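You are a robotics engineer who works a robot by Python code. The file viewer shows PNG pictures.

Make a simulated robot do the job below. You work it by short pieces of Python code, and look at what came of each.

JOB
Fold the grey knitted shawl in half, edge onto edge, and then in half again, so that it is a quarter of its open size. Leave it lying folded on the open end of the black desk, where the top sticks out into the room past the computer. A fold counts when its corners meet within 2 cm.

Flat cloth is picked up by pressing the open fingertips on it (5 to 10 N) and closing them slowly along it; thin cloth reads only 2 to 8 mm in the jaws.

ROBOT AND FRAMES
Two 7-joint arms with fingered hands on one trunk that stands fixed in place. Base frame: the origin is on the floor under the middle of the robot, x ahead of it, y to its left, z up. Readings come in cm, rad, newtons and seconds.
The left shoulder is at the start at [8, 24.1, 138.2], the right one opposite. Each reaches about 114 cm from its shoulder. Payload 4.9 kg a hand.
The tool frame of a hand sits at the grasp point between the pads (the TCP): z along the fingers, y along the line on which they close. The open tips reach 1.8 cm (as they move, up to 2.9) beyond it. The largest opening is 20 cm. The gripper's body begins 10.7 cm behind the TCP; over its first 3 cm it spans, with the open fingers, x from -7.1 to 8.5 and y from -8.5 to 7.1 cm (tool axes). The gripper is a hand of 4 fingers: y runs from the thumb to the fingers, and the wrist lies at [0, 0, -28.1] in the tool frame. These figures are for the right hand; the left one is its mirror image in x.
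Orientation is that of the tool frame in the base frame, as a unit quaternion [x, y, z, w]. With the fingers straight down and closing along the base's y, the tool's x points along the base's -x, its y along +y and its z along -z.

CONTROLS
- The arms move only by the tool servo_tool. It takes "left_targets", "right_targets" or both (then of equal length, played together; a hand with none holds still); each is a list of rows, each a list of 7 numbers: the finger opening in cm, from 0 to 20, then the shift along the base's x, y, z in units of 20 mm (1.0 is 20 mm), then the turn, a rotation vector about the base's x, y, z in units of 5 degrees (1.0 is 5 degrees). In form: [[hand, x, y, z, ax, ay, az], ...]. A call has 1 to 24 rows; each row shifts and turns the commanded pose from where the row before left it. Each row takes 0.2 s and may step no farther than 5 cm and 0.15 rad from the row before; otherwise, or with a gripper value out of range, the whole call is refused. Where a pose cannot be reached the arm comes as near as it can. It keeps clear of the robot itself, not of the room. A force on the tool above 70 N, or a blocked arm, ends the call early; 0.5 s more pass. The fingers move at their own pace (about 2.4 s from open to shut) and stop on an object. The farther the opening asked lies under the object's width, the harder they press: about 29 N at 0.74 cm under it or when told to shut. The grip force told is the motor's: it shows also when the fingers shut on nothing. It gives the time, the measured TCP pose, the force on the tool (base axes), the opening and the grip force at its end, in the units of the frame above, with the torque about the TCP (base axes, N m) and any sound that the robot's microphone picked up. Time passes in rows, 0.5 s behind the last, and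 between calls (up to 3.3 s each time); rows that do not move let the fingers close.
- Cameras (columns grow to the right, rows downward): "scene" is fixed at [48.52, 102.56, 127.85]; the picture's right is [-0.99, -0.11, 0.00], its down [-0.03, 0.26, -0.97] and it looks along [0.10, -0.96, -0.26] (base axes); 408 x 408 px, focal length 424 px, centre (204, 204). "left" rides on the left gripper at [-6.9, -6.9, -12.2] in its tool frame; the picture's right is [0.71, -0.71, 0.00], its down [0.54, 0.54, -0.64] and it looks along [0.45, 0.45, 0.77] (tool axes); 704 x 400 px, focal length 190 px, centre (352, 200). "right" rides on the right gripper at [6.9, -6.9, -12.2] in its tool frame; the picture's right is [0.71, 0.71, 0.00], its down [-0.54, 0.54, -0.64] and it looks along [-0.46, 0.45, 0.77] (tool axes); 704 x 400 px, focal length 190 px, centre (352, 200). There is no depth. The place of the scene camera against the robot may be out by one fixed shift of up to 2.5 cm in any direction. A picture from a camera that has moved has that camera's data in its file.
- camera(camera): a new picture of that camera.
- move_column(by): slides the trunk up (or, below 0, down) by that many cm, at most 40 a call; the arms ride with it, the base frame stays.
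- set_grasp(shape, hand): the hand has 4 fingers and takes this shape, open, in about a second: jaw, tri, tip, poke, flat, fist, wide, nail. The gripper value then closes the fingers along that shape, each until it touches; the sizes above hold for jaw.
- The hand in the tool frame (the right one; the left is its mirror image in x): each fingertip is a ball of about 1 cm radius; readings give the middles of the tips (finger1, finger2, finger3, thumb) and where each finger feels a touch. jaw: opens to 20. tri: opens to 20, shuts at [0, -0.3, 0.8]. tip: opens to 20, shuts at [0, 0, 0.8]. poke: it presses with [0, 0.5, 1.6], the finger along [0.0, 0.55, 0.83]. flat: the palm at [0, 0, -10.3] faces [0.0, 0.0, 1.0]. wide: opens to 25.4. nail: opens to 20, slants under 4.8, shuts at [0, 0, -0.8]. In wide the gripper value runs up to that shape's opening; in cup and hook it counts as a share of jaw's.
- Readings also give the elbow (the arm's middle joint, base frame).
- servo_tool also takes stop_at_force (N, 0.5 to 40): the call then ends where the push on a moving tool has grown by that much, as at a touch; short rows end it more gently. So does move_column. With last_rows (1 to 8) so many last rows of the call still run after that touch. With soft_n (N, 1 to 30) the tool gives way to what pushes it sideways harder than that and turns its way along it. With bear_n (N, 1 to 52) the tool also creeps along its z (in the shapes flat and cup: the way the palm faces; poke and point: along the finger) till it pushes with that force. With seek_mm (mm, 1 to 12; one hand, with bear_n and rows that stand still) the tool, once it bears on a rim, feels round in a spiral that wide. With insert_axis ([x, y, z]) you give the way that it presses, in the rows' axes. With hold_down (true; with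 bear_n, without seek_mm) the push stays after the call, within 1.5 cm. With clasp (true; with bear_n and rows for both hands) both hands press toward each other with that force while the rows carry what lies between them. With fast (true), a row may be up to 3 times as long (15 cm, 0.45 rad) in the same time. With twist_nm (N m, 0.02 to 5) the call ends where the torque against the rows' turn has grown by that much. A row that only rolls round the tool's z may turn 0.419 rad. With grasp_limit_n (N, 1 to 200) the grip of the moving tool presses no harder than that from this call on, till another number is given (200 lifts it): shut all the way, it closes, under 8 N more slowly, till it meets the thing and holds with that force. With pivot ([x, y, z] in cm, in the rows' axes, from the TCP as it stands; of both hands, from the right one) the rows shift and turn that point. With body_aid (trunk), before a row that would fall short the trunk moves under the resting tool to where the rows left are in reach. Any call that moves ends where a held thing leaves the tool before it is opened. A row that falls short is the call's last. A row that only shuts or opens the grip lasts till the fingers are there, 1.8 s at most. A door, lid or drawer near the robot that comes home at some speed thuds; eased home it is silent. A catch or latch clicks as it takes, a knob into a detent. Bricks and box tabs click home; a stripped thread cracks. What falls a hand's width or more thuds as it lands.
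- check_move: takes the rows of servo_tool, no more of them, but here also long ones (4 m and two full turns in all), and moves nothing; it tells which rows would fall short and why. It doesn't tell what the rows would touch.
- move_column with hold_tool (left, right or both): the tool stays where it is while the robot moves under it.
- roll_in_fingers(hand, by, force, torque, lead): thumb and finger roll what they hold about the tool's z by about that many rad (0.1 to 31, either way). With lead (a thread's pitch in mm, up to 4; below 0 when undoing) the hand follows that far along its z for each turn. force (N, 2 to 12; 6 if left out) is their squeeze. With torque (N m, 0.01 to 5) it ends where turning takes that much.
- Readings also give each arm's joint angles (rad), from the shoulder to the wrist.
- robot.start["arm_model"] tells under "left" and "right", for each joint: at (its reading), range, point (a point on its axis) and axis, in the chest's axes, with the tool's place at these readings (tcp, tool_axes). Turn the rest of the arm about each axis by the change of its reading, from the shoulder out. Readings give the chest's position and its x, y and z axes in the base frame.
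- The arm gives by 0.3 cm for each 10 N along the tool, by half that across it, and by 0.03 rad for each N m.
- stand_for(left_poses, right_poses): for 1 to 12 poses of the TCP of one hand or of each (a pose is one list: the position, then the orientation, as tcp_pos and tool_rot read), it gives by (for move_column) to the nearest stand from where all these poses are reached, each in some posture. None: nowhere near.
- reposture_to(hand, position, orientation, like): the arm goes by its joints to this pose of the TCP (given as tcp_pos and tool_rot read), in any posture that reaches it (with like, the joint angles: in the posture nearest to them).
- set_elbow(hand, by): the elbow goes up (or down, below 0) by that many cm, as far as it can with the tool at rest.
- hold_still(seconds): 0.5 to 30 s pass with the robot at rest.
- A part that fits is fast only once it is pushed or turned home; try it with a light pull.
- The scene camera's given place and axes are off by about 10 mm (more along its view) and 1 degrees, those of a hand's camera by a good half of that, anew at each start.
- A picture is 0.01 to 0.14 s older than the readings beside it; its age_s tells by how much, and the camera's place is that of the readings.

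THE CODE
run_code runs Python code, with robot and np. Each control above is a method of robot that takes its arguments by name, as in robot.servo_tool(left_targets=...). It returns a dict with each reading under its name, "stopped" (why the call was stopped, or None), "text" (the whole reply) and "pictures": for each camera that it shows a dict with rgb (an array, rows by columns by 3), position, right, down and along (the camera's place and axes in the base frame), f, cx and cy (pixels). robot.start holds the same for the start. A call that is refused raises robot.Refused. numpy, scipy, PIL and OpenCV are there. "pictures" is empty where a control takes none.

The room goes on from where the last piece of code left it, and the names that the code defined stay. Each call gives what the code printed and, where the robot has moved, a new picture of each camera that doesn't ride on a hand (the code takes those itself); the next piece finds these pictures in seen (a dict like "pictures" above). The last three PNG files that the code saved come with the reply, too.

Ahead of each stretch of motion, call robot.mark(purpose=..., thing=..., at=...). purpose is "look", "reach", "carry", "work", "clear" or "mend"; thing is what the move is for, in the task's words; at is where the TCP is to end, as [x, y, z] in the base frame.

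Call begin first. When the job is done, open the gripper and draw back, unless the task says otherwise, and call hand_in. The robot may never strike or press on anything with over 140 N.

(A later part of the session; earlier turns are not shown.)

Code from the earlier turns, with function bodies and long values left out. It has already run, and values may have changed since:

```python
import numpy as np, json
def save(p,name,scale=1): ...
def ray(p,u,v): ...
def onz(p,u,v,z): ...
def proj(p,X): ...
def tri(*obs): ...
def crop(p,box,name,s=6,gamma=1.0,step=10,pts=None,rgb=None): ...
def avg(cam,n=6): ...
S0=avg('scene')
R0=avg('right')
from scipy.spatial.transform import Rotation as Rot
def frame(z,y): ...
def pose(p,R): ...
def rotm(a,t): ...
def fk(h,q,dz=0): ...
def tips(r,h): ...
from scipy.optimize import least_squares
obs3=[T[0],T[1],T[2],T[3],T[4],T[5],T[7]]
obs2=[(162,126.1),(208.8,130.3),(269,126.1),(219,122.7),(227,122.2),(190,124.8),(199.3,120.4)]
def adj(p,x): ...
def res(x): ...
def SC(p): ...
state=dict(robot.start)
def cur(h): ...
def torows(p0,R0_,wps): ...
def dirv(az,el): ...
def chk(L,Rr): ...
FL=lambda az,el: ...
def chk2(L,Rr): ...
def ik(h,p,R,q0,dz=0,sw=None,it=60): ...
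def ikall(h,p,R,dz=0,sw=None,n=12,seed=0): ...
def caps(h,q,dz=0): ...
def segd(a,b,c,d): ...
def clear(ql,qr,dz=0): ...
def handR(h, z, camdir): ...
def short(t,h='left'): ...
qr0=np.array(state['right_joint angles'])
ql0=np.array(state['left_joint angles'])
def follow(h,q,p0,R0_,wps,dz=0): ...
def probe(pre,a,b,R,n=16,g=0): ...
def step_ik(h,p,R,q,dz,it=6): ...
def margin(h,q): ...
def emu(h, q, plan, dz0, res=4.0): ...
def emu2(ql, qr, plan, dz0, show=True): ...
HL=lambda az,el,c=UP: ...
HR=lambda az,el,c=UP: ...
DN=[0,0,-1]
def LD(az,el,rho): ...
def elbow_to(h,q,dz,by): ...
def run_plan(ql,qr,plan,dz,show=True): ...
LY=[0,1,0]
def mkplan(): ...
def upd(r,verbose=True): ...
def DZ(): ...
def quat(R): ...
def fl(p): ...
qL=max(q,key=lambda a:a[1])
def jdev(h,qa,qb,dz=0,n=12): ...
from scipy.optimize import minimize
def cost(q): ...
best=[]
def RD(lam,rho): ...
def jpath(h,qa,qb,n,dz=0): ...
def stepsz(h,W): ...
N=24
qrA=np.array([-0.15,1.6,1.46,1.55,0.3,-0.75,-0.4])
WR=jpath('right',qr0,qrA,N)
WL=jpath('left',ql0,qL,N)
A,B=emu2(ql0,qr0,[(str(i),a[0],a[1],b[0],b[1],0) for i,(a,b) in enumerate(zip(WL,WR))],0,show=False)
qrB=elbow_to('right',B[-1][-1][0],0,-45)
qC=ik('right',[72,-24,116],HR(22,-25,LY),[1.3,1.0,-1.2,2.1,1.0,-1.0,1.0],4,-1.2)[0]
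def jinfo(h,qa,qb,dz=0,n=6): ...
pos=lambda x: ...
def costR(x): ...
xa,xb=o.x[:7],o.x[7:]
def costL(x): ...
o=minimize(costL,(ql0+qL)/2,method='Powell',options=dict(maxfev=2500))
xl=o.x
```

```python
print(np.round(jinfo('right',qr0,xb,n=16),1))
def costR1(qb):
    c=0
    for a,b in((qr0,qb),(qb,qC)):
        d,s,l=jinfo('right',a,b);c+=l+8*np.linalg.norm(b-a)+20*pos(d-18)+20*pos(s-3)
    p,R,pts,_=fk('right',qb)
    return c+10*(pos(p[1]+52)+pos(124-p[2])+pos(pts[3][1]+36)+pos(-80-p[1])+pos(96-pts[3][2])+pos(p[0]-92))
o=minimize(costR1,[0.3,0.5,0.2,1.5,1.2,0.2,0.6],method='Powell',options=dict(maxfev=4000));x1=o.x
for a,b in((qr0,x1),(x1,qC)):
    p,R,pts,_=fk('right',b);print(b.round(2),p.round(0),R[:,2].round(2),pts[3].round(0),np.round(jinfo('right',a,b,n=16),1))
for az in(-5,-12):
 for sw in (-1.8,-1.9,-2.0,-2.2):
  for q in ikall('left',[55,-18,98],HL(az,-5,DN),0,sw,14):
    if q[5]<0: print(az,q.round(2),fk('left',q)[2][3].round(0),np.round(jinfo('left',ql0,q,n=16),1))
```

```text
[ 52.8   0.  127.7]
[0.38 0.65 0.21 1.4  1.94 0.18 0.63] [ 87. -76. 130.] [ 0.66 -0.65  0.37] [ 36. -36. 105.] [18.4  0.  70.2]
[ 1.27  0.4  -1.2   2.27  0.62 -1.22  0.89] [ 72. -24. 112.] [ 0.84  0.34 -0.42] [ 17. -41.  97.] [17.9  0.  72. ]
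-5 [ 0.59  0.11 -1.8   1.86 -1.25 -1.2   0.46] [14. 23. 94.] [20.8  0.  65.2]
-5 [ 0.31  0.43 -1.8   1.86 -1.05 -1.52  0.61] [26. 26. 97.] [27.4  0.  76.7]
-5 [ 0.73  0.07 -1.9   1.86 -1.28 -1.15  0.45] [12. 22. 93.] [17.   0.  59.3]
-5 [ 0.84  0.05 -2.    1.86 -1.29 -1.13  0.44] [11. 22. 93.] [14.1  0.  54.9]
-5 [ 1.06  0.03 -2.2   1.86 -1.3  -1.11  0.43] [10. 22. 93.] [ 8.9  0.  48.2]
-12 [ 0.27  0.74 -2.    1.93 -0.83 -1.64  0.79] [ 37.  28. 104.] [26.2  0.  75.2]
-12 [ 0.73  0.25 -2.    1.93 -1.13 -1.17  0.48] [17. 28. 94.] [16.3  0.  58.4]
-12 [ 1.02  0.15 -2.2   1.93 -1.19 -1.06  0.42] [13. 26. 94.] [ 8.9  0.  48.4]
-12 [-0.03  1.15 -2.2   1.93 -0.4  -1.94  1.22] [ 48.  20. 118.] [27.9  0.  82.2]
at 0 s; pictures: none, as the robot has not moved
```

```python
qL=ik('left',[55,-18,98],HL(-12,-5,DN),[0.73,0.25,-2.0,1.93,-1.13,-1.17,0.48],0,-1.97)[0];print(qL.round(2),jinfo('left',ql0,qL,n=16))
pw,Rw=fk('right',xb,-36)[:2]
plan=[('preD',[55,-18,62],HL(-12,-5,DN),pw,Rw,-36),
('D',[72,-18,62],HL(-5,-5,DN),pw,Rw,-36),
('up1',[68,-8,85],HL(-10,-20,[-1,0,-1]),pw,Rw,-36),
('up2',[74,-16,108],HL(-28,-35,[-1,0,-1]),pw,Rw,-36),
('col',[74,-16,148],HL(-28,-35,[-1,0,-1]),pw+[0,0,40],Rw,4)]
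a,b,d=run_plan(qL,xb,plan,-36)
plan2=[('C',[74,-16,148],HL(-28,-35,[-1,0,-1]),[83,-18,108],HR(22,-25,LY),4),
('sw1',[70,-26,150],handR('left',[0.5,-0.7,-0.5],[-1,0,0]),[82,-50,126],handR('right',[0.8,-0.2,-0.55],[-0.2,0.7,-0.7]),4),
('sw2',[66,-38,142],LD(-58,-20,60),[76,-77,140],RD(20,45),4),
('col',[66,-38,174],LD(-58,-20,60),[76,-77,172],RD(20,45),36),
('go',[50,-65,166],LD(-74,-18,45),[52,-104,166],RD(30,30),36),
('elbow',14,10),
('go2',[26,-79,163],LD(-90,-15,45),[26,-119,163],RD(30,15),36),
('start',[5,-79,160],LD(-108,-10,35),[5,-119,160],RD(26,-8),36),
('mid',[28,-79,138],LD(-88,-22,45),[28,-119,138],RD(34,15),36),
('hold',[28,-79,138],LD(-88,-22,45),[28,-119,138],RD(34,15),-2),
('end1',[52,-78,119],LD(-69,-12,45),[52,-118,119],RD(42,35),-2),
('hold',[52,-78,119],LD(-69,-12,45),[52,-118,119],RD(42,35),-20),
('arc1',[34,-79,112],LD(-84,-12,45),[34,-119,112],RD(38,25),-20),
('arc2',[18,-79,99],LD(-98,-15,45),[18,-119,99],RD(26,12),-20),
('col',[18,-79,79],LD(-98,-15,45),[18,-119,79],RD(26,12),-40),
('place',[10,-79,79],LD(-104,-15,40),[10,-119,79],RD(23,8),-40)]
_=run_plan(a,qC,plan2,4)
```

```text
[ 0.66  0.29 -1.97  1.93 -1.11 -1.21  0.5 ] (np.float64(17.879727927343822), np.float64(0.0), np.float64(60.88016207139208))
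preD    L [ 0.7  0.3 -2.   1.9 -1.1 -1.2  0.5] e0.0 (0.6, 3) [19. 28. 59.] | R [ 0.7  0.5 -0.2  1.6  1.5 -0.6  0.7] e0.0 (0.97, 4) [ 27. -40.  64.] 15.0 ('fo', 'up')
D       L [ 0.1  0.4 -1.3  1.6 -1.  -1.1  0.6] e0.0 (0.69, 4) [28. 22. 62.] | R [ 0.7  0.5 -0.2  1.6  1.5 -0.6  0.7] e0.0 (0.97, 4) [ 27. -40.  64.] 15.2 ('fo', 'up')
up1     L [ 0.2  0.6 -1.   2.3 -0.3 -1.6  0. ] e0.0 (0.31, 4) [34. 25. 66.] | R [ 0.7  0.5 -0.2  1.6  1.5 -0.6  0.7] e0.0 (0.97, 4) [ 27. -40.  64.] 19.8 ('fo', 'up')
up2     L [-0.1  1.2 -0.5  1.8  0.4 -1.9  0. ] e0.0 (0.11, 6) [50. 16. 89.] | R [ 0.7  0.5 -0.2  1.6  1.5 -0.6  0.7] e0.0 (0.97, 4) [ 27. -40.  64.] 28.6 ('fo', 'sh')
col     L [-0.1  1.2 -0.5  1.8  0.4 -1.9  0. ] e0.0 (0.11, 6) [ 50.  16. 129.] | R [ 0.7  0.5 -0.2  1.6  1.5 -0.6  0.7] e0.0 (0.97, 4) [ 27. -40. 104.] 31.4 ('fing', 'cam')
C       L [-0.1  1.2 -0.5  1.8  0.4 -1.9  0. ] e0.0 (0.11, 6) [ 50.  16. 129.] | R [ 1.   0.5 -1.2  1.9  0.5 -0.9  1. ] e0.0 (0.37, 4) [ 24. -40. 103.] 20.5 ('fing', 'palm')
sw1     L [-0.4  1.1 -0.2  1.8  0.5 -1.8  0.5] e0.0 (0.11, 6) [ 46.   7. 126.] | R [ 1.2  1.1 -1.1  1.9  0.5 -1.4  0.6] e0.0 (0.57, 4) [ 26. -59. 121.] 14.4 ('fing', 'fo')
sw2     L [-0.7  0.9 -0.1  1.8  0.3 -1.5  1.1] e0.1 (0.26, 6) [ 37.   1. 117.] | R [ 1.4  1.5 -1.1  1.5  1.  -1.3 -0.6] e0.0 (0.48, 1) [ 20. -67. 141.] 14.7 ('fing', 'fo')
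col     L [-0.7  0.9 -0.1  1.8  0.3 -1.5  1.1] e0.0 (0.55, 6) [ 37.   1. 149.] | R [ 1.4  1.5 -1.1  1.5  1.  -1.3 -0.6] e0.0 (0.48, 1) [ 20. -67. 173.] 24.2 ('fing', 'palm')
go      L [-1.   0.9 -0.1  1.4  0.3 -1.   1.4] e0.0 (0.58, 6) [ 28.  -9. 151.] | R [ 1.7  1.5 -1.2  1.3  1.1 -1.3 -1.1] e0.0 (0.19, 1) [  7. -69. 173.] 16.9 ('fo', 'sh')
elbow [-0.5  1.3 -1.2  1.4  0.6 -0.7  2.2] [ 45.   1. 165.] [ 1.7  1.8 -1.6  1.3  1.5 -1.  -1. ] [  5. -68. 183.]
go2     L [-0.9  1.3 -1.3  1.1  0.6 -0.5  2.2] e0.0 (0.79, 7) [ 34. -11. 165.] | R [ 1.8  1.7 -1.6  0.8  1.6 -1.1 -1.7] e0.0 (0.04, 1) [  2. -68. 181.] 10.3 ('cam', 'up')
start   L [-1.   1.3 -1.3  1.1  0.7 -0.3  2.2] e0.0 (0.79, 7) [ 28. -14. 161.] | R [ 1.8  1.8 -1.7  0.8  1.5 -1.2 -2. ] e8.6 (0.03, 1) [  0. -67. 183.] 3.5 ('cam', 'up')
mid     L [-1.   1.2 -1.3  0.7  0.6 -0.3  2.1] e0.0 (0.68, 4) [ 28. -12. 157.] | R [ 1.8  1.5 -1.9  0.9  1.5 -0.7 -1.5] e9.3 (0.03, 1) [  2. -68. 170.] 5.6 ('cam', 'up')
hold    L [-0.9  1.6 -1.3  0.9  1.  -0.7  2. ] e0.0 (0.57, 2) [ 33. -13. 138.] | R [ 1.7  1.9 -1.6  0.7  1.7 -1.2 -1.7] e0.0 (0.03, 1) [  6. -67. 150.] 5.2 ('cam', 'fo')
end1    L [-0.9  1.3 -1.2  0.6  0.3 -0.3  2.4] e0.0 (0.57, 4) [ 33. -12. 127.] | R [ 1.6  1.7 -1.8  0.9  1.4 -0.6 -1.1] e0.0 (0.13, 1) [ 12. -69. 140.] 7.8 ('cam', 'fo')
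hold    L [-0.9  1.6 -1.2  0.7  0.7 -0.5  2.2] e0.0 (0.61, 2) [ 35. -12. 119.] | R [ 1.5  1.8 -1.7  0.7  1.6 -0.8 -1.3] e0.0 (0.3, 1) [ 15. -67. 129.] 11.9 ('cam', 'fo')
arc1    L [-0.8  1.4 -1.3  1.   0.6 -0.5  2.3] e0.0 (0.65, 2) [ 36. -11. 112.] | R [ 1.8  1.8 -1.7  0.9  1.6 -0.9 -1.5] e0.0 (0.06, 1) [  2. -67. 128.] 12.5 ('cam', 'fo')
arc2    L [-0.9  1.3 -1.4  1.1  0.6 -0.4  2.2] e0.0 (0.75, 7) [ 32. -12. 107.] | R [ 1.8  1.7 -1.7  0.8  1.7 -1.1 -1.9] e4.0 (0.03, 1) [  0. -68. 123.] 9.9 ('cam', 'up')
col     L [-0.9  1.3 -1.4  1.1  0.6 -0.4  2.2] e0.0 (0.79, 7) [ 32. -12.  87.] | R [ 1.8  1.7 -1.7  0.8  1.8 -1.1 -1.9] e3.8 (0.03, 1) [  0. -68. 103.] 9.9 ('cam', 'up')
place   L [-0.9  1.3 -1.4  1.1  0.7 -0.3  2.2] e0.0 (0.77, 7) [ 30. -13.  86.] | R [ 1.8  1.7 -1.8  0.7  1.8 -1.1 -2. ] e6.4 (0.03, 1) [  0. -68. 104.] 6.4 ('cam', 'up')
at 0 s; pictures: none, as the robot has not moved
```

```python
xa2=xa.copy();xa2[1]+=0.10;xa2[3]+=0.02
ridge=[np.array(a,float) for a in [(64,-25,88),(76,-21,94),(88,-17,95),(103,-10,89)]]
def chairclear(h,q,dz=0):
    t,R,_,_=fk(h,q,dz);C=caps(h,q,dz)+[('tip',t+R@np.array(v)*1.0,t+R@np.array([v[0]*.55,v[1]*.55,-11]),1.5) for v in [(11,0,.8),(-11,0,.8),(0,11,.8),(0,-11,.8)]]
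    return min((round(float(segd(a,b,ridge[i],ridge[i+1])-r-4),1),n) for n,a,b,r in C for i in range(3))
for h,a,b in(('right',qr0,xa2),('right',xa2,xb),('left',ql0,qL)):
    print(h,min(chairclear(h,a+(b-a)*s) for s in np.linspace(0,1,15)),np.round(jinfo(h,a,b,n=16),1))
print(min(clear(ql0+(qL-ql0)*s,xb) for s in np.linspace(0,1,15)))
ok=min(min(chairclear(h,a+(b-a)*s)[0] for s in np.linspace(0,1,15)) for h,a,b in(('right',qr0,xa2),('right',xa2,xb),('left',ql0,qL)))>4
def repost(h,q,dz=None):
    p,R,_,_=fk(h,q,DZ() if dz is None else dz)
    return upd(robot.reposture_to(hand=h,position=fl(p),orientation=quat(R),like=fl(q)))
if ok:
    robot.mark(purpose='reach',thing='grey knitted shawl',at=fl(fk('right',xb)[0]))
    repost('right',xa2);repost('right',xb)
    robot.mark(purpose='reach',thing='near back corner of the grey knitted shawl',at=[55,-18,98])
    r=repost('left',qL)
    L1=avg('left',4);R1=avg('right',4)
    save(L1,'a.png',2);save(R1,'b.png',2)
```

```text
right (12.0, 'fo') [11.8  0.6 27.3]
right (12.0, 'fo') [ 8.   0.  30.7]
left (3.2, 'tip') [17.9  0.  60.9]
(np.float64(15.0), 'fo', 'up')
at 0 s; pictures: none, as the robot has not moved
```

```python
qL=ik('left',[52,-18,98],HL(-12,-5,DN),qL,0,-2.0)[0];print(qL.round(2),jinfo('left',ql0,qL,n=16))
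cc=min(chairclear('left',ql0+(qL-ql0)*s) for s in np.linspace(0,1,15));print(cc,min(clear(ql0+(qL-ql0)*s,xb) for s in np.linspace(0,1,15)))
if cc[0]>4:
    robot.mark(purpose='reach',thing='grey knitted shawl',at=fl(fk('right',xb)[0]))
    repost('right',xa2);repost('right',xb)
    robot.mark(purpose='reach',thing='near back corner of the grey knitted shawl',at=[52,-18,98])
    r=repost('left',qL)
    L1=avg('left',4);R1=avg('right',4)
    save(L1,'a.png',2);save(R1,'b.png',2)
```

```text
[ 0.49  0.45 -2.    1.96 -1.05 -1.44  0.6 ] (np.float64(21.838341440099775), np.float64(0.0), np.float64(67.10565515392406))
(6.0, 'tip') (np.float64(13.5), 'palm', 'up')
Traceback (most recent call last):
  File "code27", line 6, in <module>
    repost('right',xa2);repost('right',xb)
    ~~~~~~^^^^^^^^^^^^^
  File "code26", line 13, in repost
    return upd(robot.reposture_to(hand=h,position=fl(p),orientation=quat(R),like=fl(q)))
               ~~~~~~~~~~~~~~~~~~^^^^^^^^^^^^^^^^^^^^^^^^^^^^^^^^^^^^^^^^^^^^^^^^^^^^^^
Refused: it found no way there; nothing moved
at 0 s; pictures: scene
```

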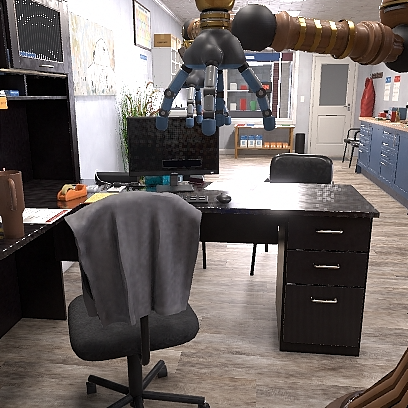

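```python
def capsopen(h,q,dz=0):
    t,R,_,_=fk(h,q,dz);return caps(h,q,dz)+[('tip',t+R@np.array(v)*1.0,t+R@np.array([v[0]*.55,v[1]*.55,-11]),1.5) for v in [(11,0,.8),(-11,0,.8),(0,11,.8),(0,-11,.8)]]
def clearo(ql,qr,dz=0):
    return min((round(float(segd(a,b,c,d)-r1-r2),1),n1,n2) for n1,a,b,r1 in capsopen('left',ql,dz) for n2,c,d,r2 in capsopen('right',qr,dz))
for s in np.linspace(0,1,9):
    q=qr0+(xa2-qr0)*s;p,R,pts,_=fk('right',q);print(round(s,2),p.round(0),pts[5].round(0),pts[3].round(0),clearo(ql0,q))
p,R,_,_=fk('right',xa2)
print(robot.stand_for(right_poses=[pose(p,R)])['text'])
print(chk(None,[(p,R,20)]))
```

```text
0.0 [ 69. -42. 118.] [ 69. -42. 146.] [ 49.  -6. 142.] (9.2, 'palm', 'up')
0.12 [ 67. -47. 117.] [ 70. -41. 145.] [ 49.  -6. 136.] (7.8, 'palm', 'up')
0.25 [ 66. -51. 118.] [ 71. -38. 143.] [ 48.  -6. 130.] (7.5, 'tip', 'up')
0.38 [ 66. -53. 119.] [ 72. -35. 140.] [ 47.  -6. 125.] (6.9, 'tip', 'up')
0.5 [ 67. -54. 121.] [ 73. -32. 137.] [ 45.  -7. 119.] (8.1, 'tip', 'up')
0.62 [ 68. -54. 122.] [ 74. -29. 132.] [ 42.  -8. 114.] (11.3, 'tip', 'fo')
0.75 [ 70. -52. 123.] [ 73. -25. 127.] [ 39. -10. 109.] (13.3, 'tip', 'fo')
0.88 [ 72. -49. 122.] [ 73. -21. 121.] [ 35. -11. 105.] (14.7, 'tip', 'fo')
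1.0 [ 74. -45. 120.] [ 70. -18. 114.] [ 31. -13. 101.] (15.9, 'tip', 'fo')
by: 0.0
every row is in reach
right fingertips at the last pose, as now bent (base frame): [[65.0, -44.9, 127.4], [67.0, -48.3, 112.5], [82.2, -46.1, 114.1], [80.2, -42.7, 129.1]]
at 0 s; pictures: scene
```

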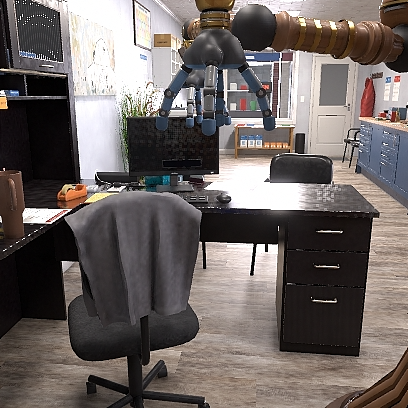

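```python
xa3=np.array([0.05,0.85,0.55,1.45,1.35,0.55,0.45])
for n in (16,):
    WR=jpath('right',qr0,xa3,n);print(stepsz('right',WR),[w[0].round(0).tolist() for w in WR[::2]],WR[-1][1][:,2])
    B=emu('right',qr0,[(p,R,0,1) for p,R in WR],0);print(B[-1][-1][0].round(2),fk('right',B[-1][-1][0])[2][3])
    print(chk2(None,[(p,R,20) for p,R in WR]))
    print(jinfo('right',B[-1][-1][0],xb),min(chairclear('right',b[-1][0]) for b in B))
```

```text
[5.48  0.146] [[69.0, -48.0, 119.0], [68.0, -58.0, 121.0], [67.0, -66.0, 126.0], [67.0, -72.0, 130.0], [68.0, -76.0, 135.0], [70.0, -78.0, 139.0], [73.0, -78.0, 142.0], [77.0, -77.0, 142.0]] [ 0.25541202 -0.89820011  0.35795167]
[-0.06  0.91  0.74  1.45  1.17  0.45  0.52] [ 45.26175404 -24.7697894  113.09876431]
every row is in reach
(np.float64(8.548594137999935), np.float64(0.0), np.float64(39.17554844016074)) (21.3, 'up')
at 0 s; pictures: scene
```

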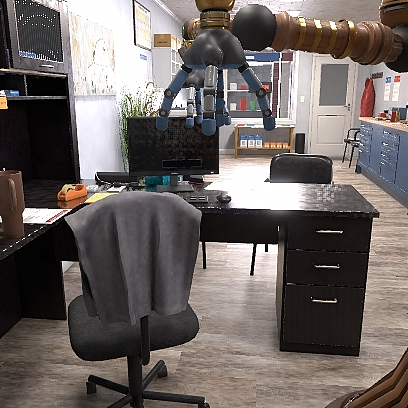

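```python
def line(h,wps,start=None,dmax=4.6,amax=0.135,g0=None):
    # straight pieces through (pos,R,grip[,n]) -> list of per-row poses
    p0,R0_=cur(h) if start is None else start
    g0=state[h+'_gripper_width'] if g0 is None else g0;out=[]
    for w in wps:
        p=np.array(w[0],float);R=w[1];rv=Rot.from_matrix(R@R0_.T).as_rotvec()
        n=w[3] if len(w)>3 else int(max(np.linalg.norm(p-p0)/dmax,np.linalg.norm(rv)/amax))+1
        for i in range(1,n+1): out.append((p0+(p-p0)*i/n,Rot.from_rotvec(rv*i/n).as_matrix()@R0_,w[2]))
        p0,R0_=p,R
    return out
def go(L=None,R=None,**kw):
    a={}
    if L and R:
        n=max(len(L),len(R));L=L+[L[-1]]*(n-len(L));R=R+[R[-1]]*(n-len(R))
    if L:a['left_targets']=torows(*cur('left'),L)
    if R:a['right_targets']=torows(*cur('right'),R)
    return upd(robot.servo_tool(**a,**kw))
def Q(h): return np.array(state[h+'_joint angles'])
Rt=fk('right',xa3)[1]
W=line('right',[([76,-72,132],Rt,12)])
B=emu('right',qr0,[(p,R,0,1) for p,R,g in W],0);print(len(W),B[-1][-1][0].round(2),fk('right',B[-1][-1][0])[2][3],jinfo('right',B[-1][-1][0],xb),chk2(None,W))
robot.mark(purpose='reach',thing='grey knitted shawl',at=fl(fk('right',xb)[0]))
r=go(R=W);print(r['text'])
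```

```text
16 [-0.17  0.72  0.81  1.56  1.1   0.49  0.68] [ 39.74162102 -21.57399193 106.45936552] (np.float64(10.805711921162363), np.float64(0.0), np.float64(35.37166591061015)) every row is in reach
t 4.3 stopped None dz 0.1
  left [56.88, 14.54, 120.78] q [ 0.81  1.74 -1.42  2.09 -1.35  1.62 -0.27] el [41.4, 53.14, 146.27] w 19.98 gf 0.0 F [1.1, 0.7, -0.3]
  right [75.82, -71.83, 132.17] q [-0.2   0.73  0.84  1.59  1.12  0.47  0.65] el [39.68, -21.12, 106.65] w 12.0 gf 0.0 F [0.1, 0.0, -0.2]
   ["right joints allow a turn about the tool's z of: [2.443, -5.411]"]
t: 4.3
left_tcp_pos: [56.88, 14.54, 120.78]
left_tool_rot: [0.001, 1.0, 0.0, -0.001]
left_ft_force: [1.1, 0.7, -0.3]
left_wrist_torque: [-0.01, 0.02, -0.01]
left_gripper_width: 19.98
left_finger_force: 0.0
left_shape: jaw
left_fingertips: [[-10.95, 0.02, 0.87], [0.01, 11.0, 0.79], [11.0, 0.05, 0.8], [0.01, -10.97, 0.82]]
left_joint angles: [0.81, 1.735, -1.419, 2.091, -1.354, 1.618, -0.272]
left_elbow: [41.4, 53.14, 146.27]
right_tcp_pos: [75.82, -71.83, 132.17]
right_tool_rot: [0.236, -0.518, 0.813, 0.126]
right_ft_force: [0.1, 0.0, -0.2]
right_wrist_torque: [-0.03, 0.0, -0.02]
right_gripper_width: 12.0
right_finger_force: 0.0
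right_shape: jaw
right_fingertips: [[6.98, -0.06, 0.81], [0.03, 7.06, 0.78], [-6.97, 0.05, 0.71], [-0.03, -6.97, 0.82]]
right_joint angles: [-0.197, 0.726, 0.843, 1.593, 1.121, 0.468, 0.646]
right_elbow: [39.68, -21.12, 106.65]
right joints allow a turn about the tool's z of: [2.443, -5.411]
trunk travel left (down, up): [-40.0, 44.0]
chest position: [0.77, -0.02, 138.2]
chest axes: [[1.0, -0.0001, -0.0048], [0.0001, 1.0, 0.0], [0.0048, 0.0, 1.0]]
at 4 s; pictures: scene
```

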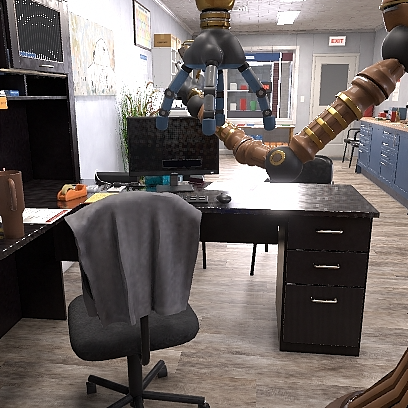

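```python
xb2=np.array([0.85,0.55,-0.3,1.55,1.25,-0.6,0.8])
p,R,pts,_=fk('right',xb2);print(p.round(0),R[:,2].round(2),pts[3].round(0),jinfo('right',Q('right'),xb2),jinfo('right',xb2,qC))
robot.mark(purpose='reach',thing='grey knitted shawl',at=fl(p))
try:
    repost('right',xb2)
except robot.Refused as e: print('R',e)
```

```text
[ 87. -62. 123.] [0.99 0.02 0.16] [ 27. -43. 102.] (np.float64(12.417361422646346), np.float64(0.0), np.float64(34.65531954683652)) (np.float64(4.024450592368372), np.float64(0.0), np.float64(43.31047561468665))
t 9.1 stopped None dz 0.3
  left [57.01, 14.57, 120.71] q [ 0.81  1.74 -1.42  2.09 -1.36  1.62 -0.27] el [41.4, 53.14, 146.27] w 19.98 gf 0.0 F [-0.3, 0.6, 0.2]
  right [87.27, -61.79, 122.96] q [ 0.84  0.54 -0.28  1.57  1.24 -0.61  0.81] el [25.95, -42.99, 101.96] w 12.0 gf 0.1 F [-1.2, 0.1, 0.6]
at 9 s; pictures: scene
```

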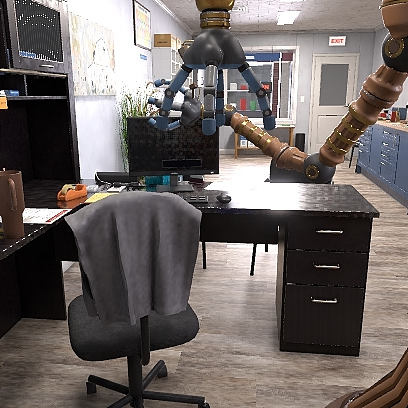

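```python
opts=[]
for sw in (-2.0,-2.05,-2.1,-2.15,-2.2):
    q,e=ik('left',[53,-17,98],HL(-13,-5,DN),[0.9,0.2,-2.1,1.95,-1.15,-1.1,0.45],0,sw)
    j=jinfo('left',Q('left'),q,n=16);cc=min(chairclear('left',ql0+(q-ql0)*s) for s in np.linspace(0,1,15))
    print(q.round(2),round(e,2),np.round(j,1),cc,fk('left',q)[2][3].round(0))
    if j[0]<16.5 and e<0.1 and cc[0]>4: opts.append(q)
robot.mark(purpose='reach',thing='near back corner of the grey knitted shawl',at=[53,-17,98])
try:
    repost('left',opts[0])
    L1=avg('left',4);R1=avg('right',4)
    save(L1,'a.png',2);save(R1,'b.png',2)
except robot.Refused as e: print('R',e)
```

```text
[ 0.47  0.53 -2.02  1.97 -0.99 -1.47  0.63] 0.45 [22.4  0.  67.8] (5.5, 'tip') [28. 30. 99.]
[ 0.61  0.42 -2.05  1.98 -1.06 -1.35  0.57] 0.01 [19.1  0.  62.3] (5.0, 'tip') [24. 31. 96.]
[ 0.74  0.33 -2.1   1.98 -1.11 -1.25  0.52] 0.0 [16.   0.  57.3] (4.7, 'tip') [20. 30. 95.]
[ 0.84  0.28 -2.15  1.98 -1.13 -1.2   0.49] 0.0 [13.7  0.  53.9] (4.0, 'tip') [17. 30. 95.]
[ 0.92  0.25 -2.2   1.98 -1.15 -1.16  0.47] 0.01 [11.7  0.  51.2] (3.7, 'tip') [16. 29. 94.]
t 16.0 stopped None dz 0.2
  left [53.0, -17.07, 98.24] q [ 0.36  0.68 -2.06  2.   -0.9  -1.61  0.74] el [34.26, 30.17, 102.15] w 19.98 gf 0.0 F [-1.0, 0.1, 0.2]
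  right [87.26, -61.84, 122.91] q [ 0.83  0.54 -0.27  1.57  1.23 -0.62  0.81] el [26.65, -43.24, 102.18] w 12.0 gf 0.1 F [0.3, 0.9, -0.8]
at 16 s; pictures: scene, a.png, b.png
```

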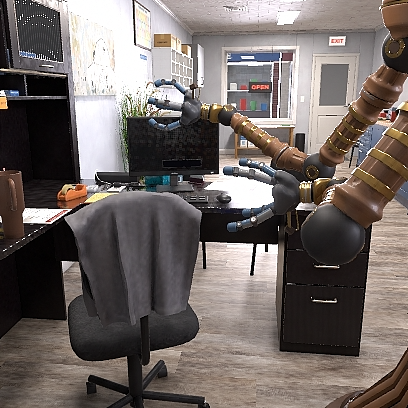

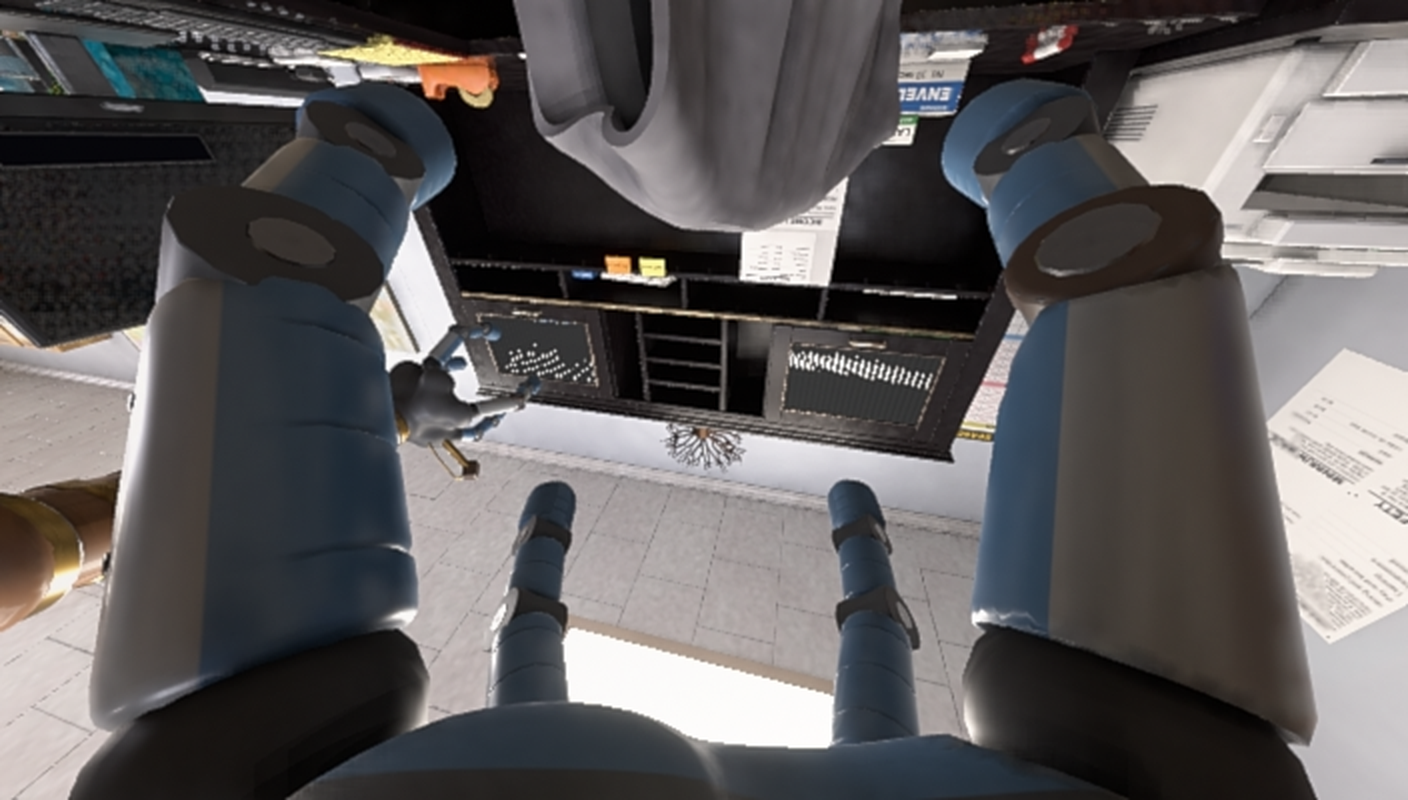

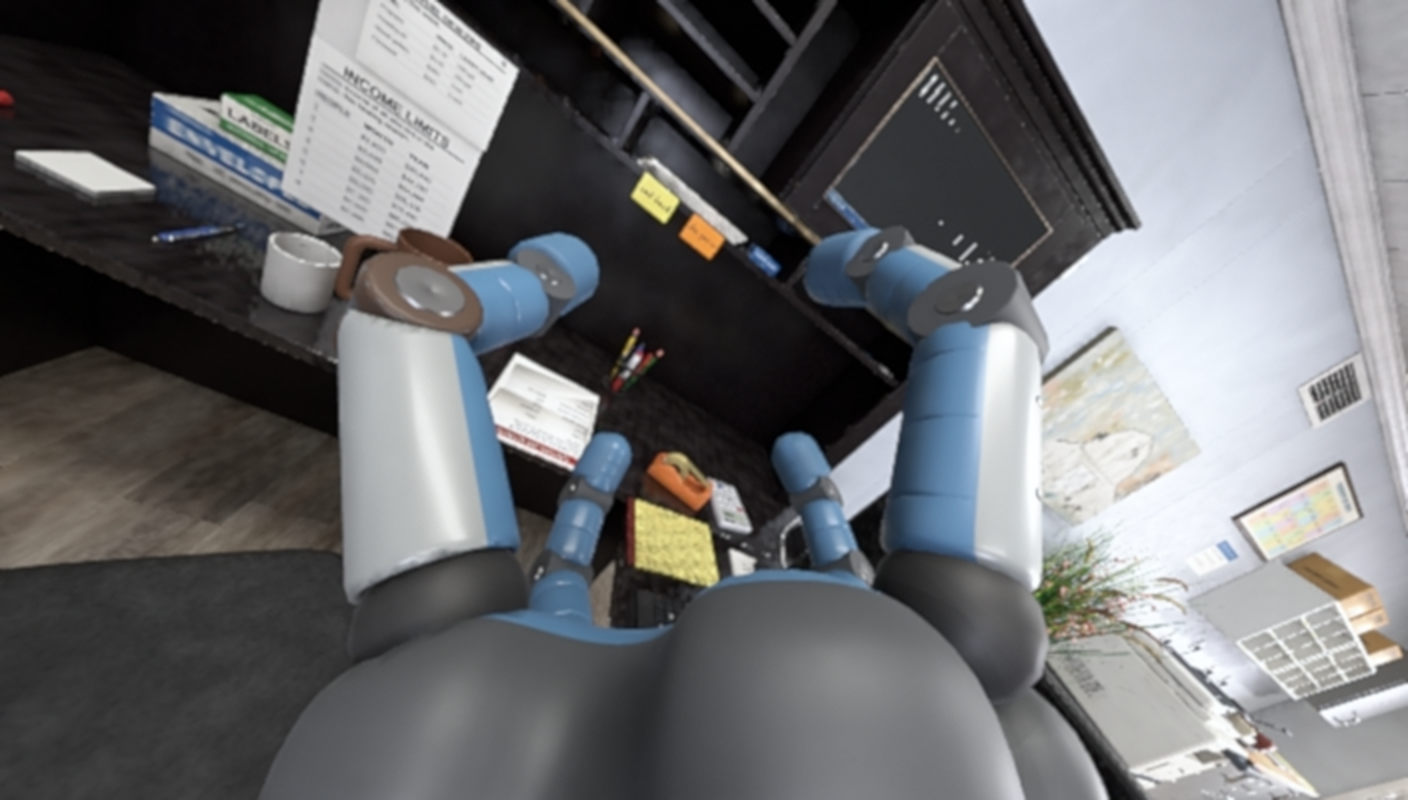

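```python
robot.mark(purpose='reach',thing='near back corner of the grey knitted shawl',at=[53,-17,62])
r=upd(robot.move_column(by=-36))
L2=avg('left',4);R2=avg('right',4);S2=SC(avg('scene',4))
save(L2,'a.png',2);crop(L2,(230,0,480,200),'b.png',5,0.7);crop(S2,(130,250,300,370),'c.png',7,0.7)
```

```text
t 20.8 stopped None dz -35.6
  left [53.01, -17.02, 62.32] q [ 0.36  0.68 -2.06  1.99 -0.9  -1.61  0.74] el [34.22, 30.21, 66.59] w 19.98 gf 0.0 F [0.4, 0.1, -0.1]
  right [87.18, -61.97, 87.09] q [ 0.84  0.54 -0.28  1.57  1.24 -0.61  0.8 ] el [26.63, -42.62, 66.09] w 12.0 gf 0.0 F [0.8, -0.1, 0.5]
at 21 s; pictures: scene, a.png, b.png, c.png
```

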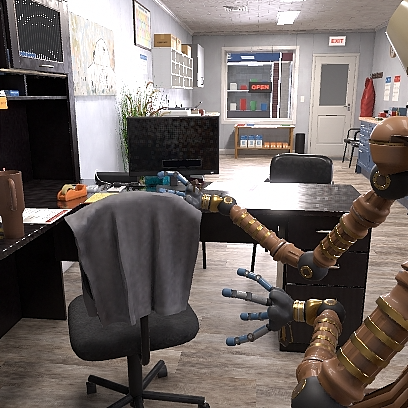

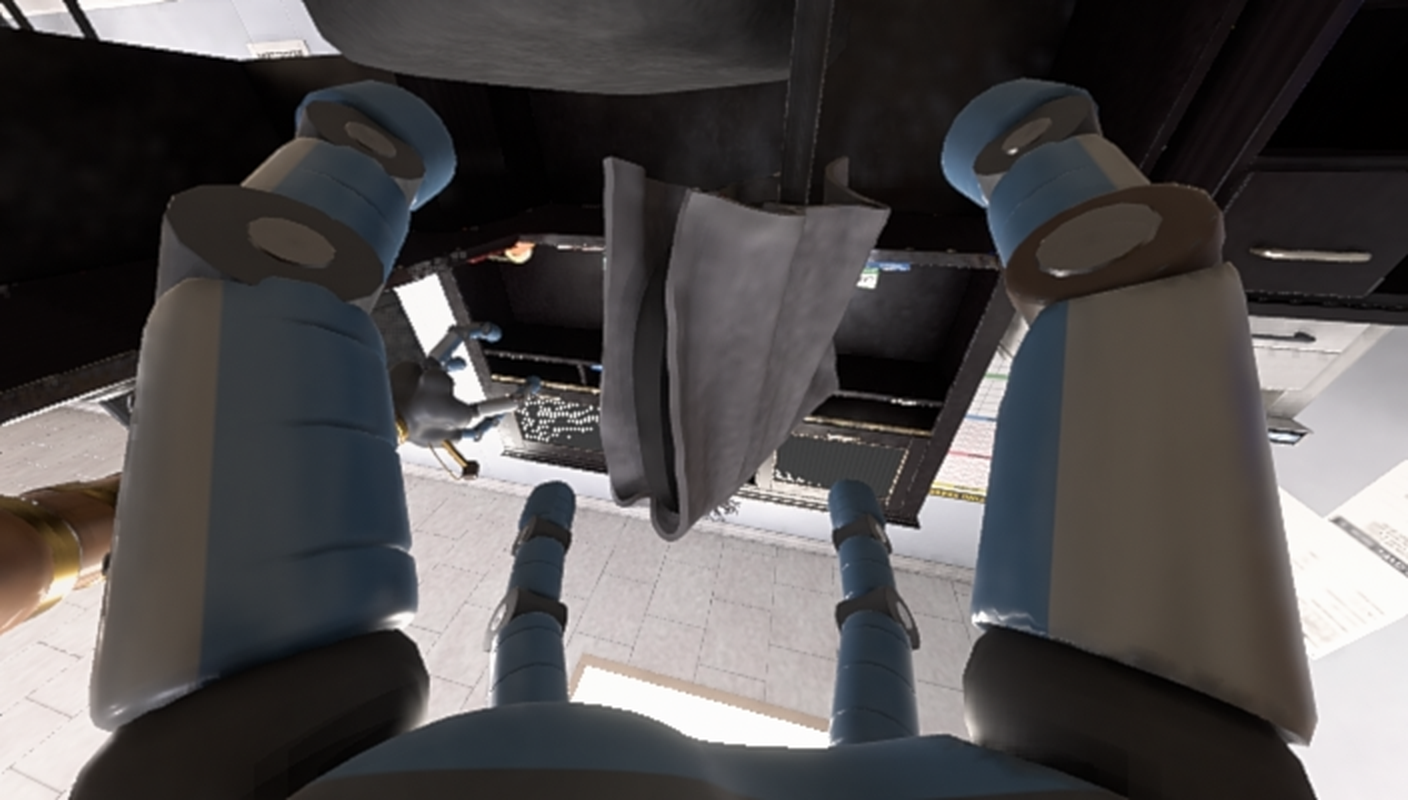

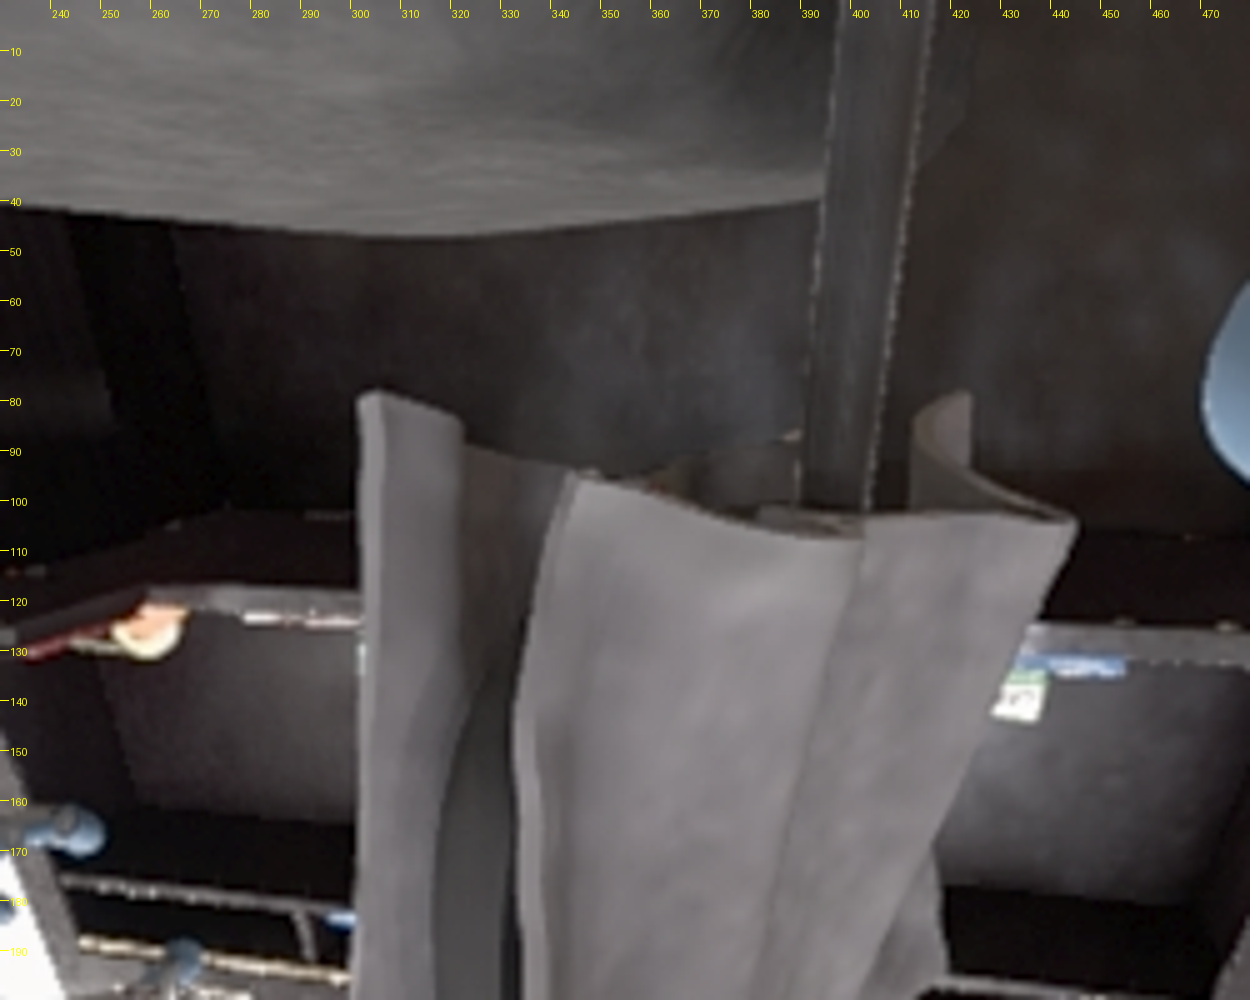

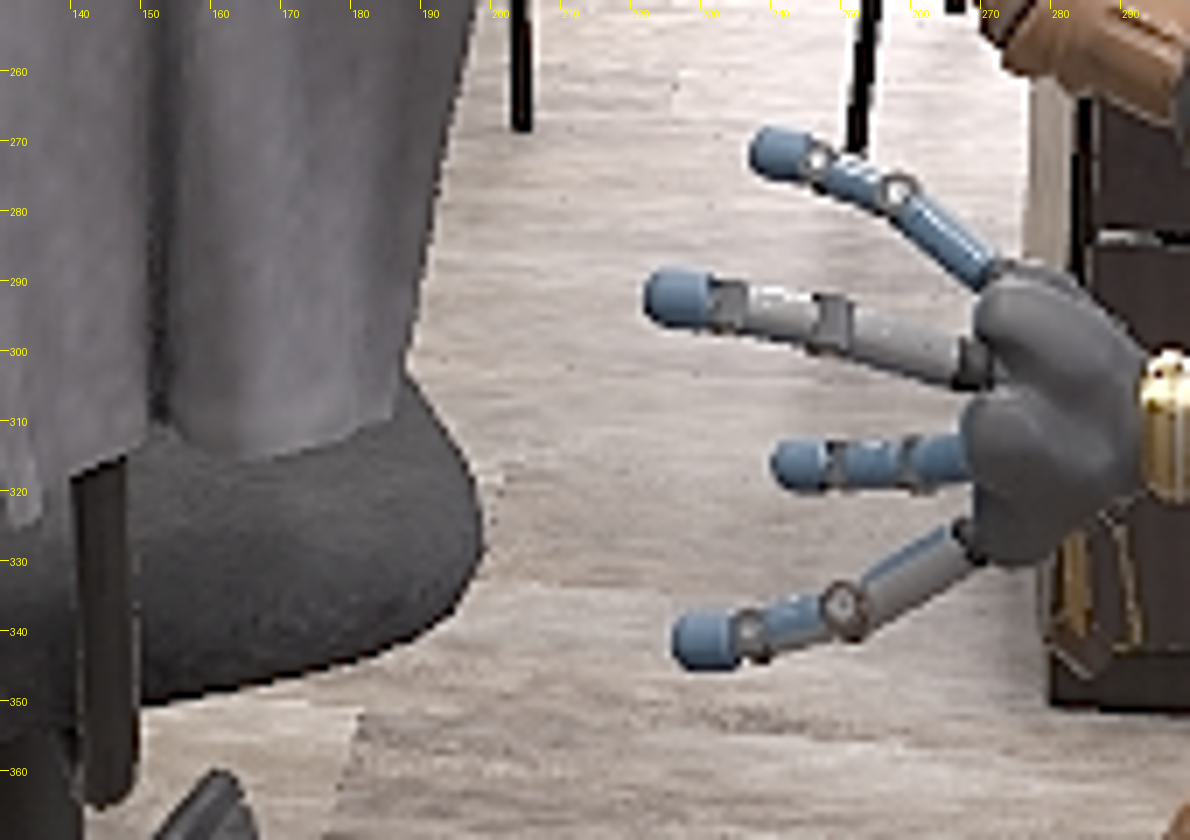

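```python
T2=tips(state,'left');print(T2.round(1),proj(S2,T2).round(1))
o2=np.array([(240.7,272),(226,292.5),(243.4,316.3),(230.1,341.5)])
uv=proj(S2,T2)
for X,u in zip(T2,uv):
    j=np.argmin(np.linalg.norm(o2-u,axis=1));obs3.insert(0,X);obs2.insert(0,tuple(o2[j]))
sx=least_squares(res,np.zeros(6)).x;print(sx.round(3),res(sx).round(1))
S2=SC(avg('scene',4));S1=SC(S0)
print('D',tri((S2,186,309.5),(L2,345,95.5)))
for a in[(180,312),(175,314),(170,315.3),(165,316),(160,315.5)]:
    best=min(((tri((S2,*a),(L2,*b))[1][0],b) for b in [(352,96.5),(360,98.5),(370,102),(380,105.5),(390,107.3),(400,107.7)]));print(a,best,tri((S2,*a),(L2,*best[1]))[0])
for a in [(188,300),(190,290),(192,280),(196,260)]:
    best=min(((tri((S2,*a),(L2,*b))[1][0],b) for b in [(341,105),(338,115),(336,125),(335,135),(334.5,145),(335,160),(336,180),(336.5,195)]));print(a,best,tri((S2,*a),(L2,*best[1]))[0])
print('A',tri((R0,373,116),(L2,304,78.5)),'C',tri((S2,104,327),(L2,423,79)),'pleat',tri((S2,133,325),(L2,445,104)))
print('back',tri((R0,383,127),(L2,318,150)),tri((R0,390,130),(L2,326,130)))
for z in (75,76,77):
  print([onz(S1,*uv,z).round(1).tolist() for uv in [(379.5,212.5),(351,185),(200,207.5),(270,182),(231,201)]])
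print([onz(S1,*uv,0).round(1) for uv in [(359,355),(280,351)]])
```

```text
[[ 51.4 -24.6  54.5]
 [ 52.7 -24.9  70. ]
 [ 56.2  -9.8  70. ]
 [ 54.9  -9.5  54.5]] [[243.3 317.2]
 [240.2 273.4]
 [225.7 294.1]
 [229.8 342.3]]
[-0.378  0.481 -1.461 -0.009 -0.01   0.017] [ 0.  -0.8  0.   1.2 -0.6  1.2  0.4 -0.3  1.5  0.6 -0.6  0.2 -1.3 -0.5  0.9 -0.4 -0.4  0.  -0.2 -0.3 -0.3 -0.6  1.6 -1.  -0.2  0.3 -0.9 -0.6 -0.7  1.1]
D (array([ 70.4, -22.1,  57.1]), [0.14, 0.14])
(180, 312) (0.08, (360, 98.5)) [ 72.  -20.1  57.4]
(175, 314) (0.14, (380, 105.5)) [ 73.  -17.1  58.4]
(170, 315.3) (0.19, (390, 107.3)) [ 74.3 -15.6  58.7]
(165, 316) (0.04, (400, 107.7)) [ 75.6 -14.1  59.1]
(160, 315.5) (0.11, (400, 107.7)) [ 77.2 -14.1  59.3]
(188, 300) (0.31, (338, 115)) [ 69.9 -23.3  59.8]
(190, 290) (0.12, (334.5, 145)) [ 69.1 -23.5  63.8]
(192, 280) (0.45, (335, 160)) [ 68.7 -23.8  66.7]
(196, 260) (0.88, (336.5, 195)) [ 67.6 -23.8  73.5]
A (array([ 72. , -28.6,  55.1]), [0.24, 0.24]) C (array([ 94.3, -10.1,  56.1]), [0.26, 0.26]) pleat (array([83.6, -6.1, 59.7]), [0.35, 0.35])
back (array([ 70.5, -26.8,  65.7]), [0.44, 0.44]) (array([ 69.7, -23.8,  62.2]), [1.29, 1.29])
[[-5.9, -84.6, 75.0], [-5.6, -142.7, 75.0], [74.0, -85.9, 75.0], [40.1, -147.6, 75.0], [60.4, -99.5, 75.0]]
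[[-4.9, -81.0, 76.0], [-4.5, -137.9, 76.0], [73.5, -82.3, 76.0], [40.3, -142.7, 76.0], [60.1, -95.6, 76.0]]
[[-3.8, -77.3, 77.0], [-3.5, -133.1, 77.0], [73.0, -78.6, 77.0], [40.4, -137.8, 77.0], [59.9, -91.6, 77.0]]
[array([ -4.3, -89.7,   0. ]), array([ 34.4, -88.8,   0. ])]
at 21 s; pictures: none, as the robot has not moved
```

```python
def pre(L=None,R=None,show=True):
    # rehearse per-row poses on the model
    n=max(len(L or []),len(R or []));d=DZ()
    Lp=(L or [fk('left',Q('left'),d)[:2]]);Rp=(R or [fk('right',Q('right'),d)[:2]])
    Lp=Lp+[Lp[-1]]*(n-len(Lp));Rp=Rp+[Rp[-1]]*(n-len(Rp))
    A=emu('left',Q('left'),[(w[0],w[1],d,1) for w in Lp],d);B=emu('right',Q('right'),[(w[0],w[1],d,1) for w in Rp],d)
    if show:
        for h,X in(('left',A),('right',B)):
            print(h,n,X[-1][-1][0].round(2),'e%.2f'%max(x[-1][1] for x in X),min(margin(h,x[-1][0]) for x in X),fk(h,X[-1][-1][0],d)[2][3].round(0))
        print('clear',min(clear(a[-1][0],b[-1][0],d) for a,b in zip(A,B)),'|',chk2(L and Lp,R and Rp))
    return A[-1][-1][0],B[-1][-1][0]
W=line('left',[([63.5,-25.2,59.3],HL(20,2,DN),8,7)])
pre(L=W)
robot.mark(purpose='reach',thing='near back corner of the grey knitted shawl',at=[70.4,-21,59.7])
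r=go(L=W)
L3=avg('left',4);S3=SC(avg('scene',4))
save(L3,'a.png',2);crop(L3,(260,40,460,240),'b.png',5,0.6);crop(S3,(150,260,260,350),'c.png',10,0.7)
```

```text
left 7 [-0.55  0.73 -1.24  1.02 -0.84 -1.86  0.99] e0.01 (0.14, 6) [32.  5. 70.]
right 7 [ 0.84  0.54 -0.28  1.57  1.24 -0.61  0.8 ] e0.00 (1.0, 4) [ 26. -43.  66.]
clear (np.float64(4.5), 'fo', 'up') | every row is in reach
t 22.6 stopped None dz -35.9
  left [63.69, -25.13, 59.38] q [-0.54  0.72 -1.21  1.04 -0.88 -1.87  0.98] el [31.95, 5.07, 69.08] w 10.15 gf 0.0 F [-0.4, -0.8, -0.1]
  right [87.24, -61.86, 86.97] q [ 0.84  0.54 -0.28  1.57  1.23 -0.61  0.82] el [26.72, -43.04, 66.0] w 12.0 gf 0.1 F [-1.2, 0.4, -0.1]
   ["left joints allow a turn about the tool's z of: [4.189, -2.094]"]
at 23 s; pictures: scene, a.png, b.png, c.png
```

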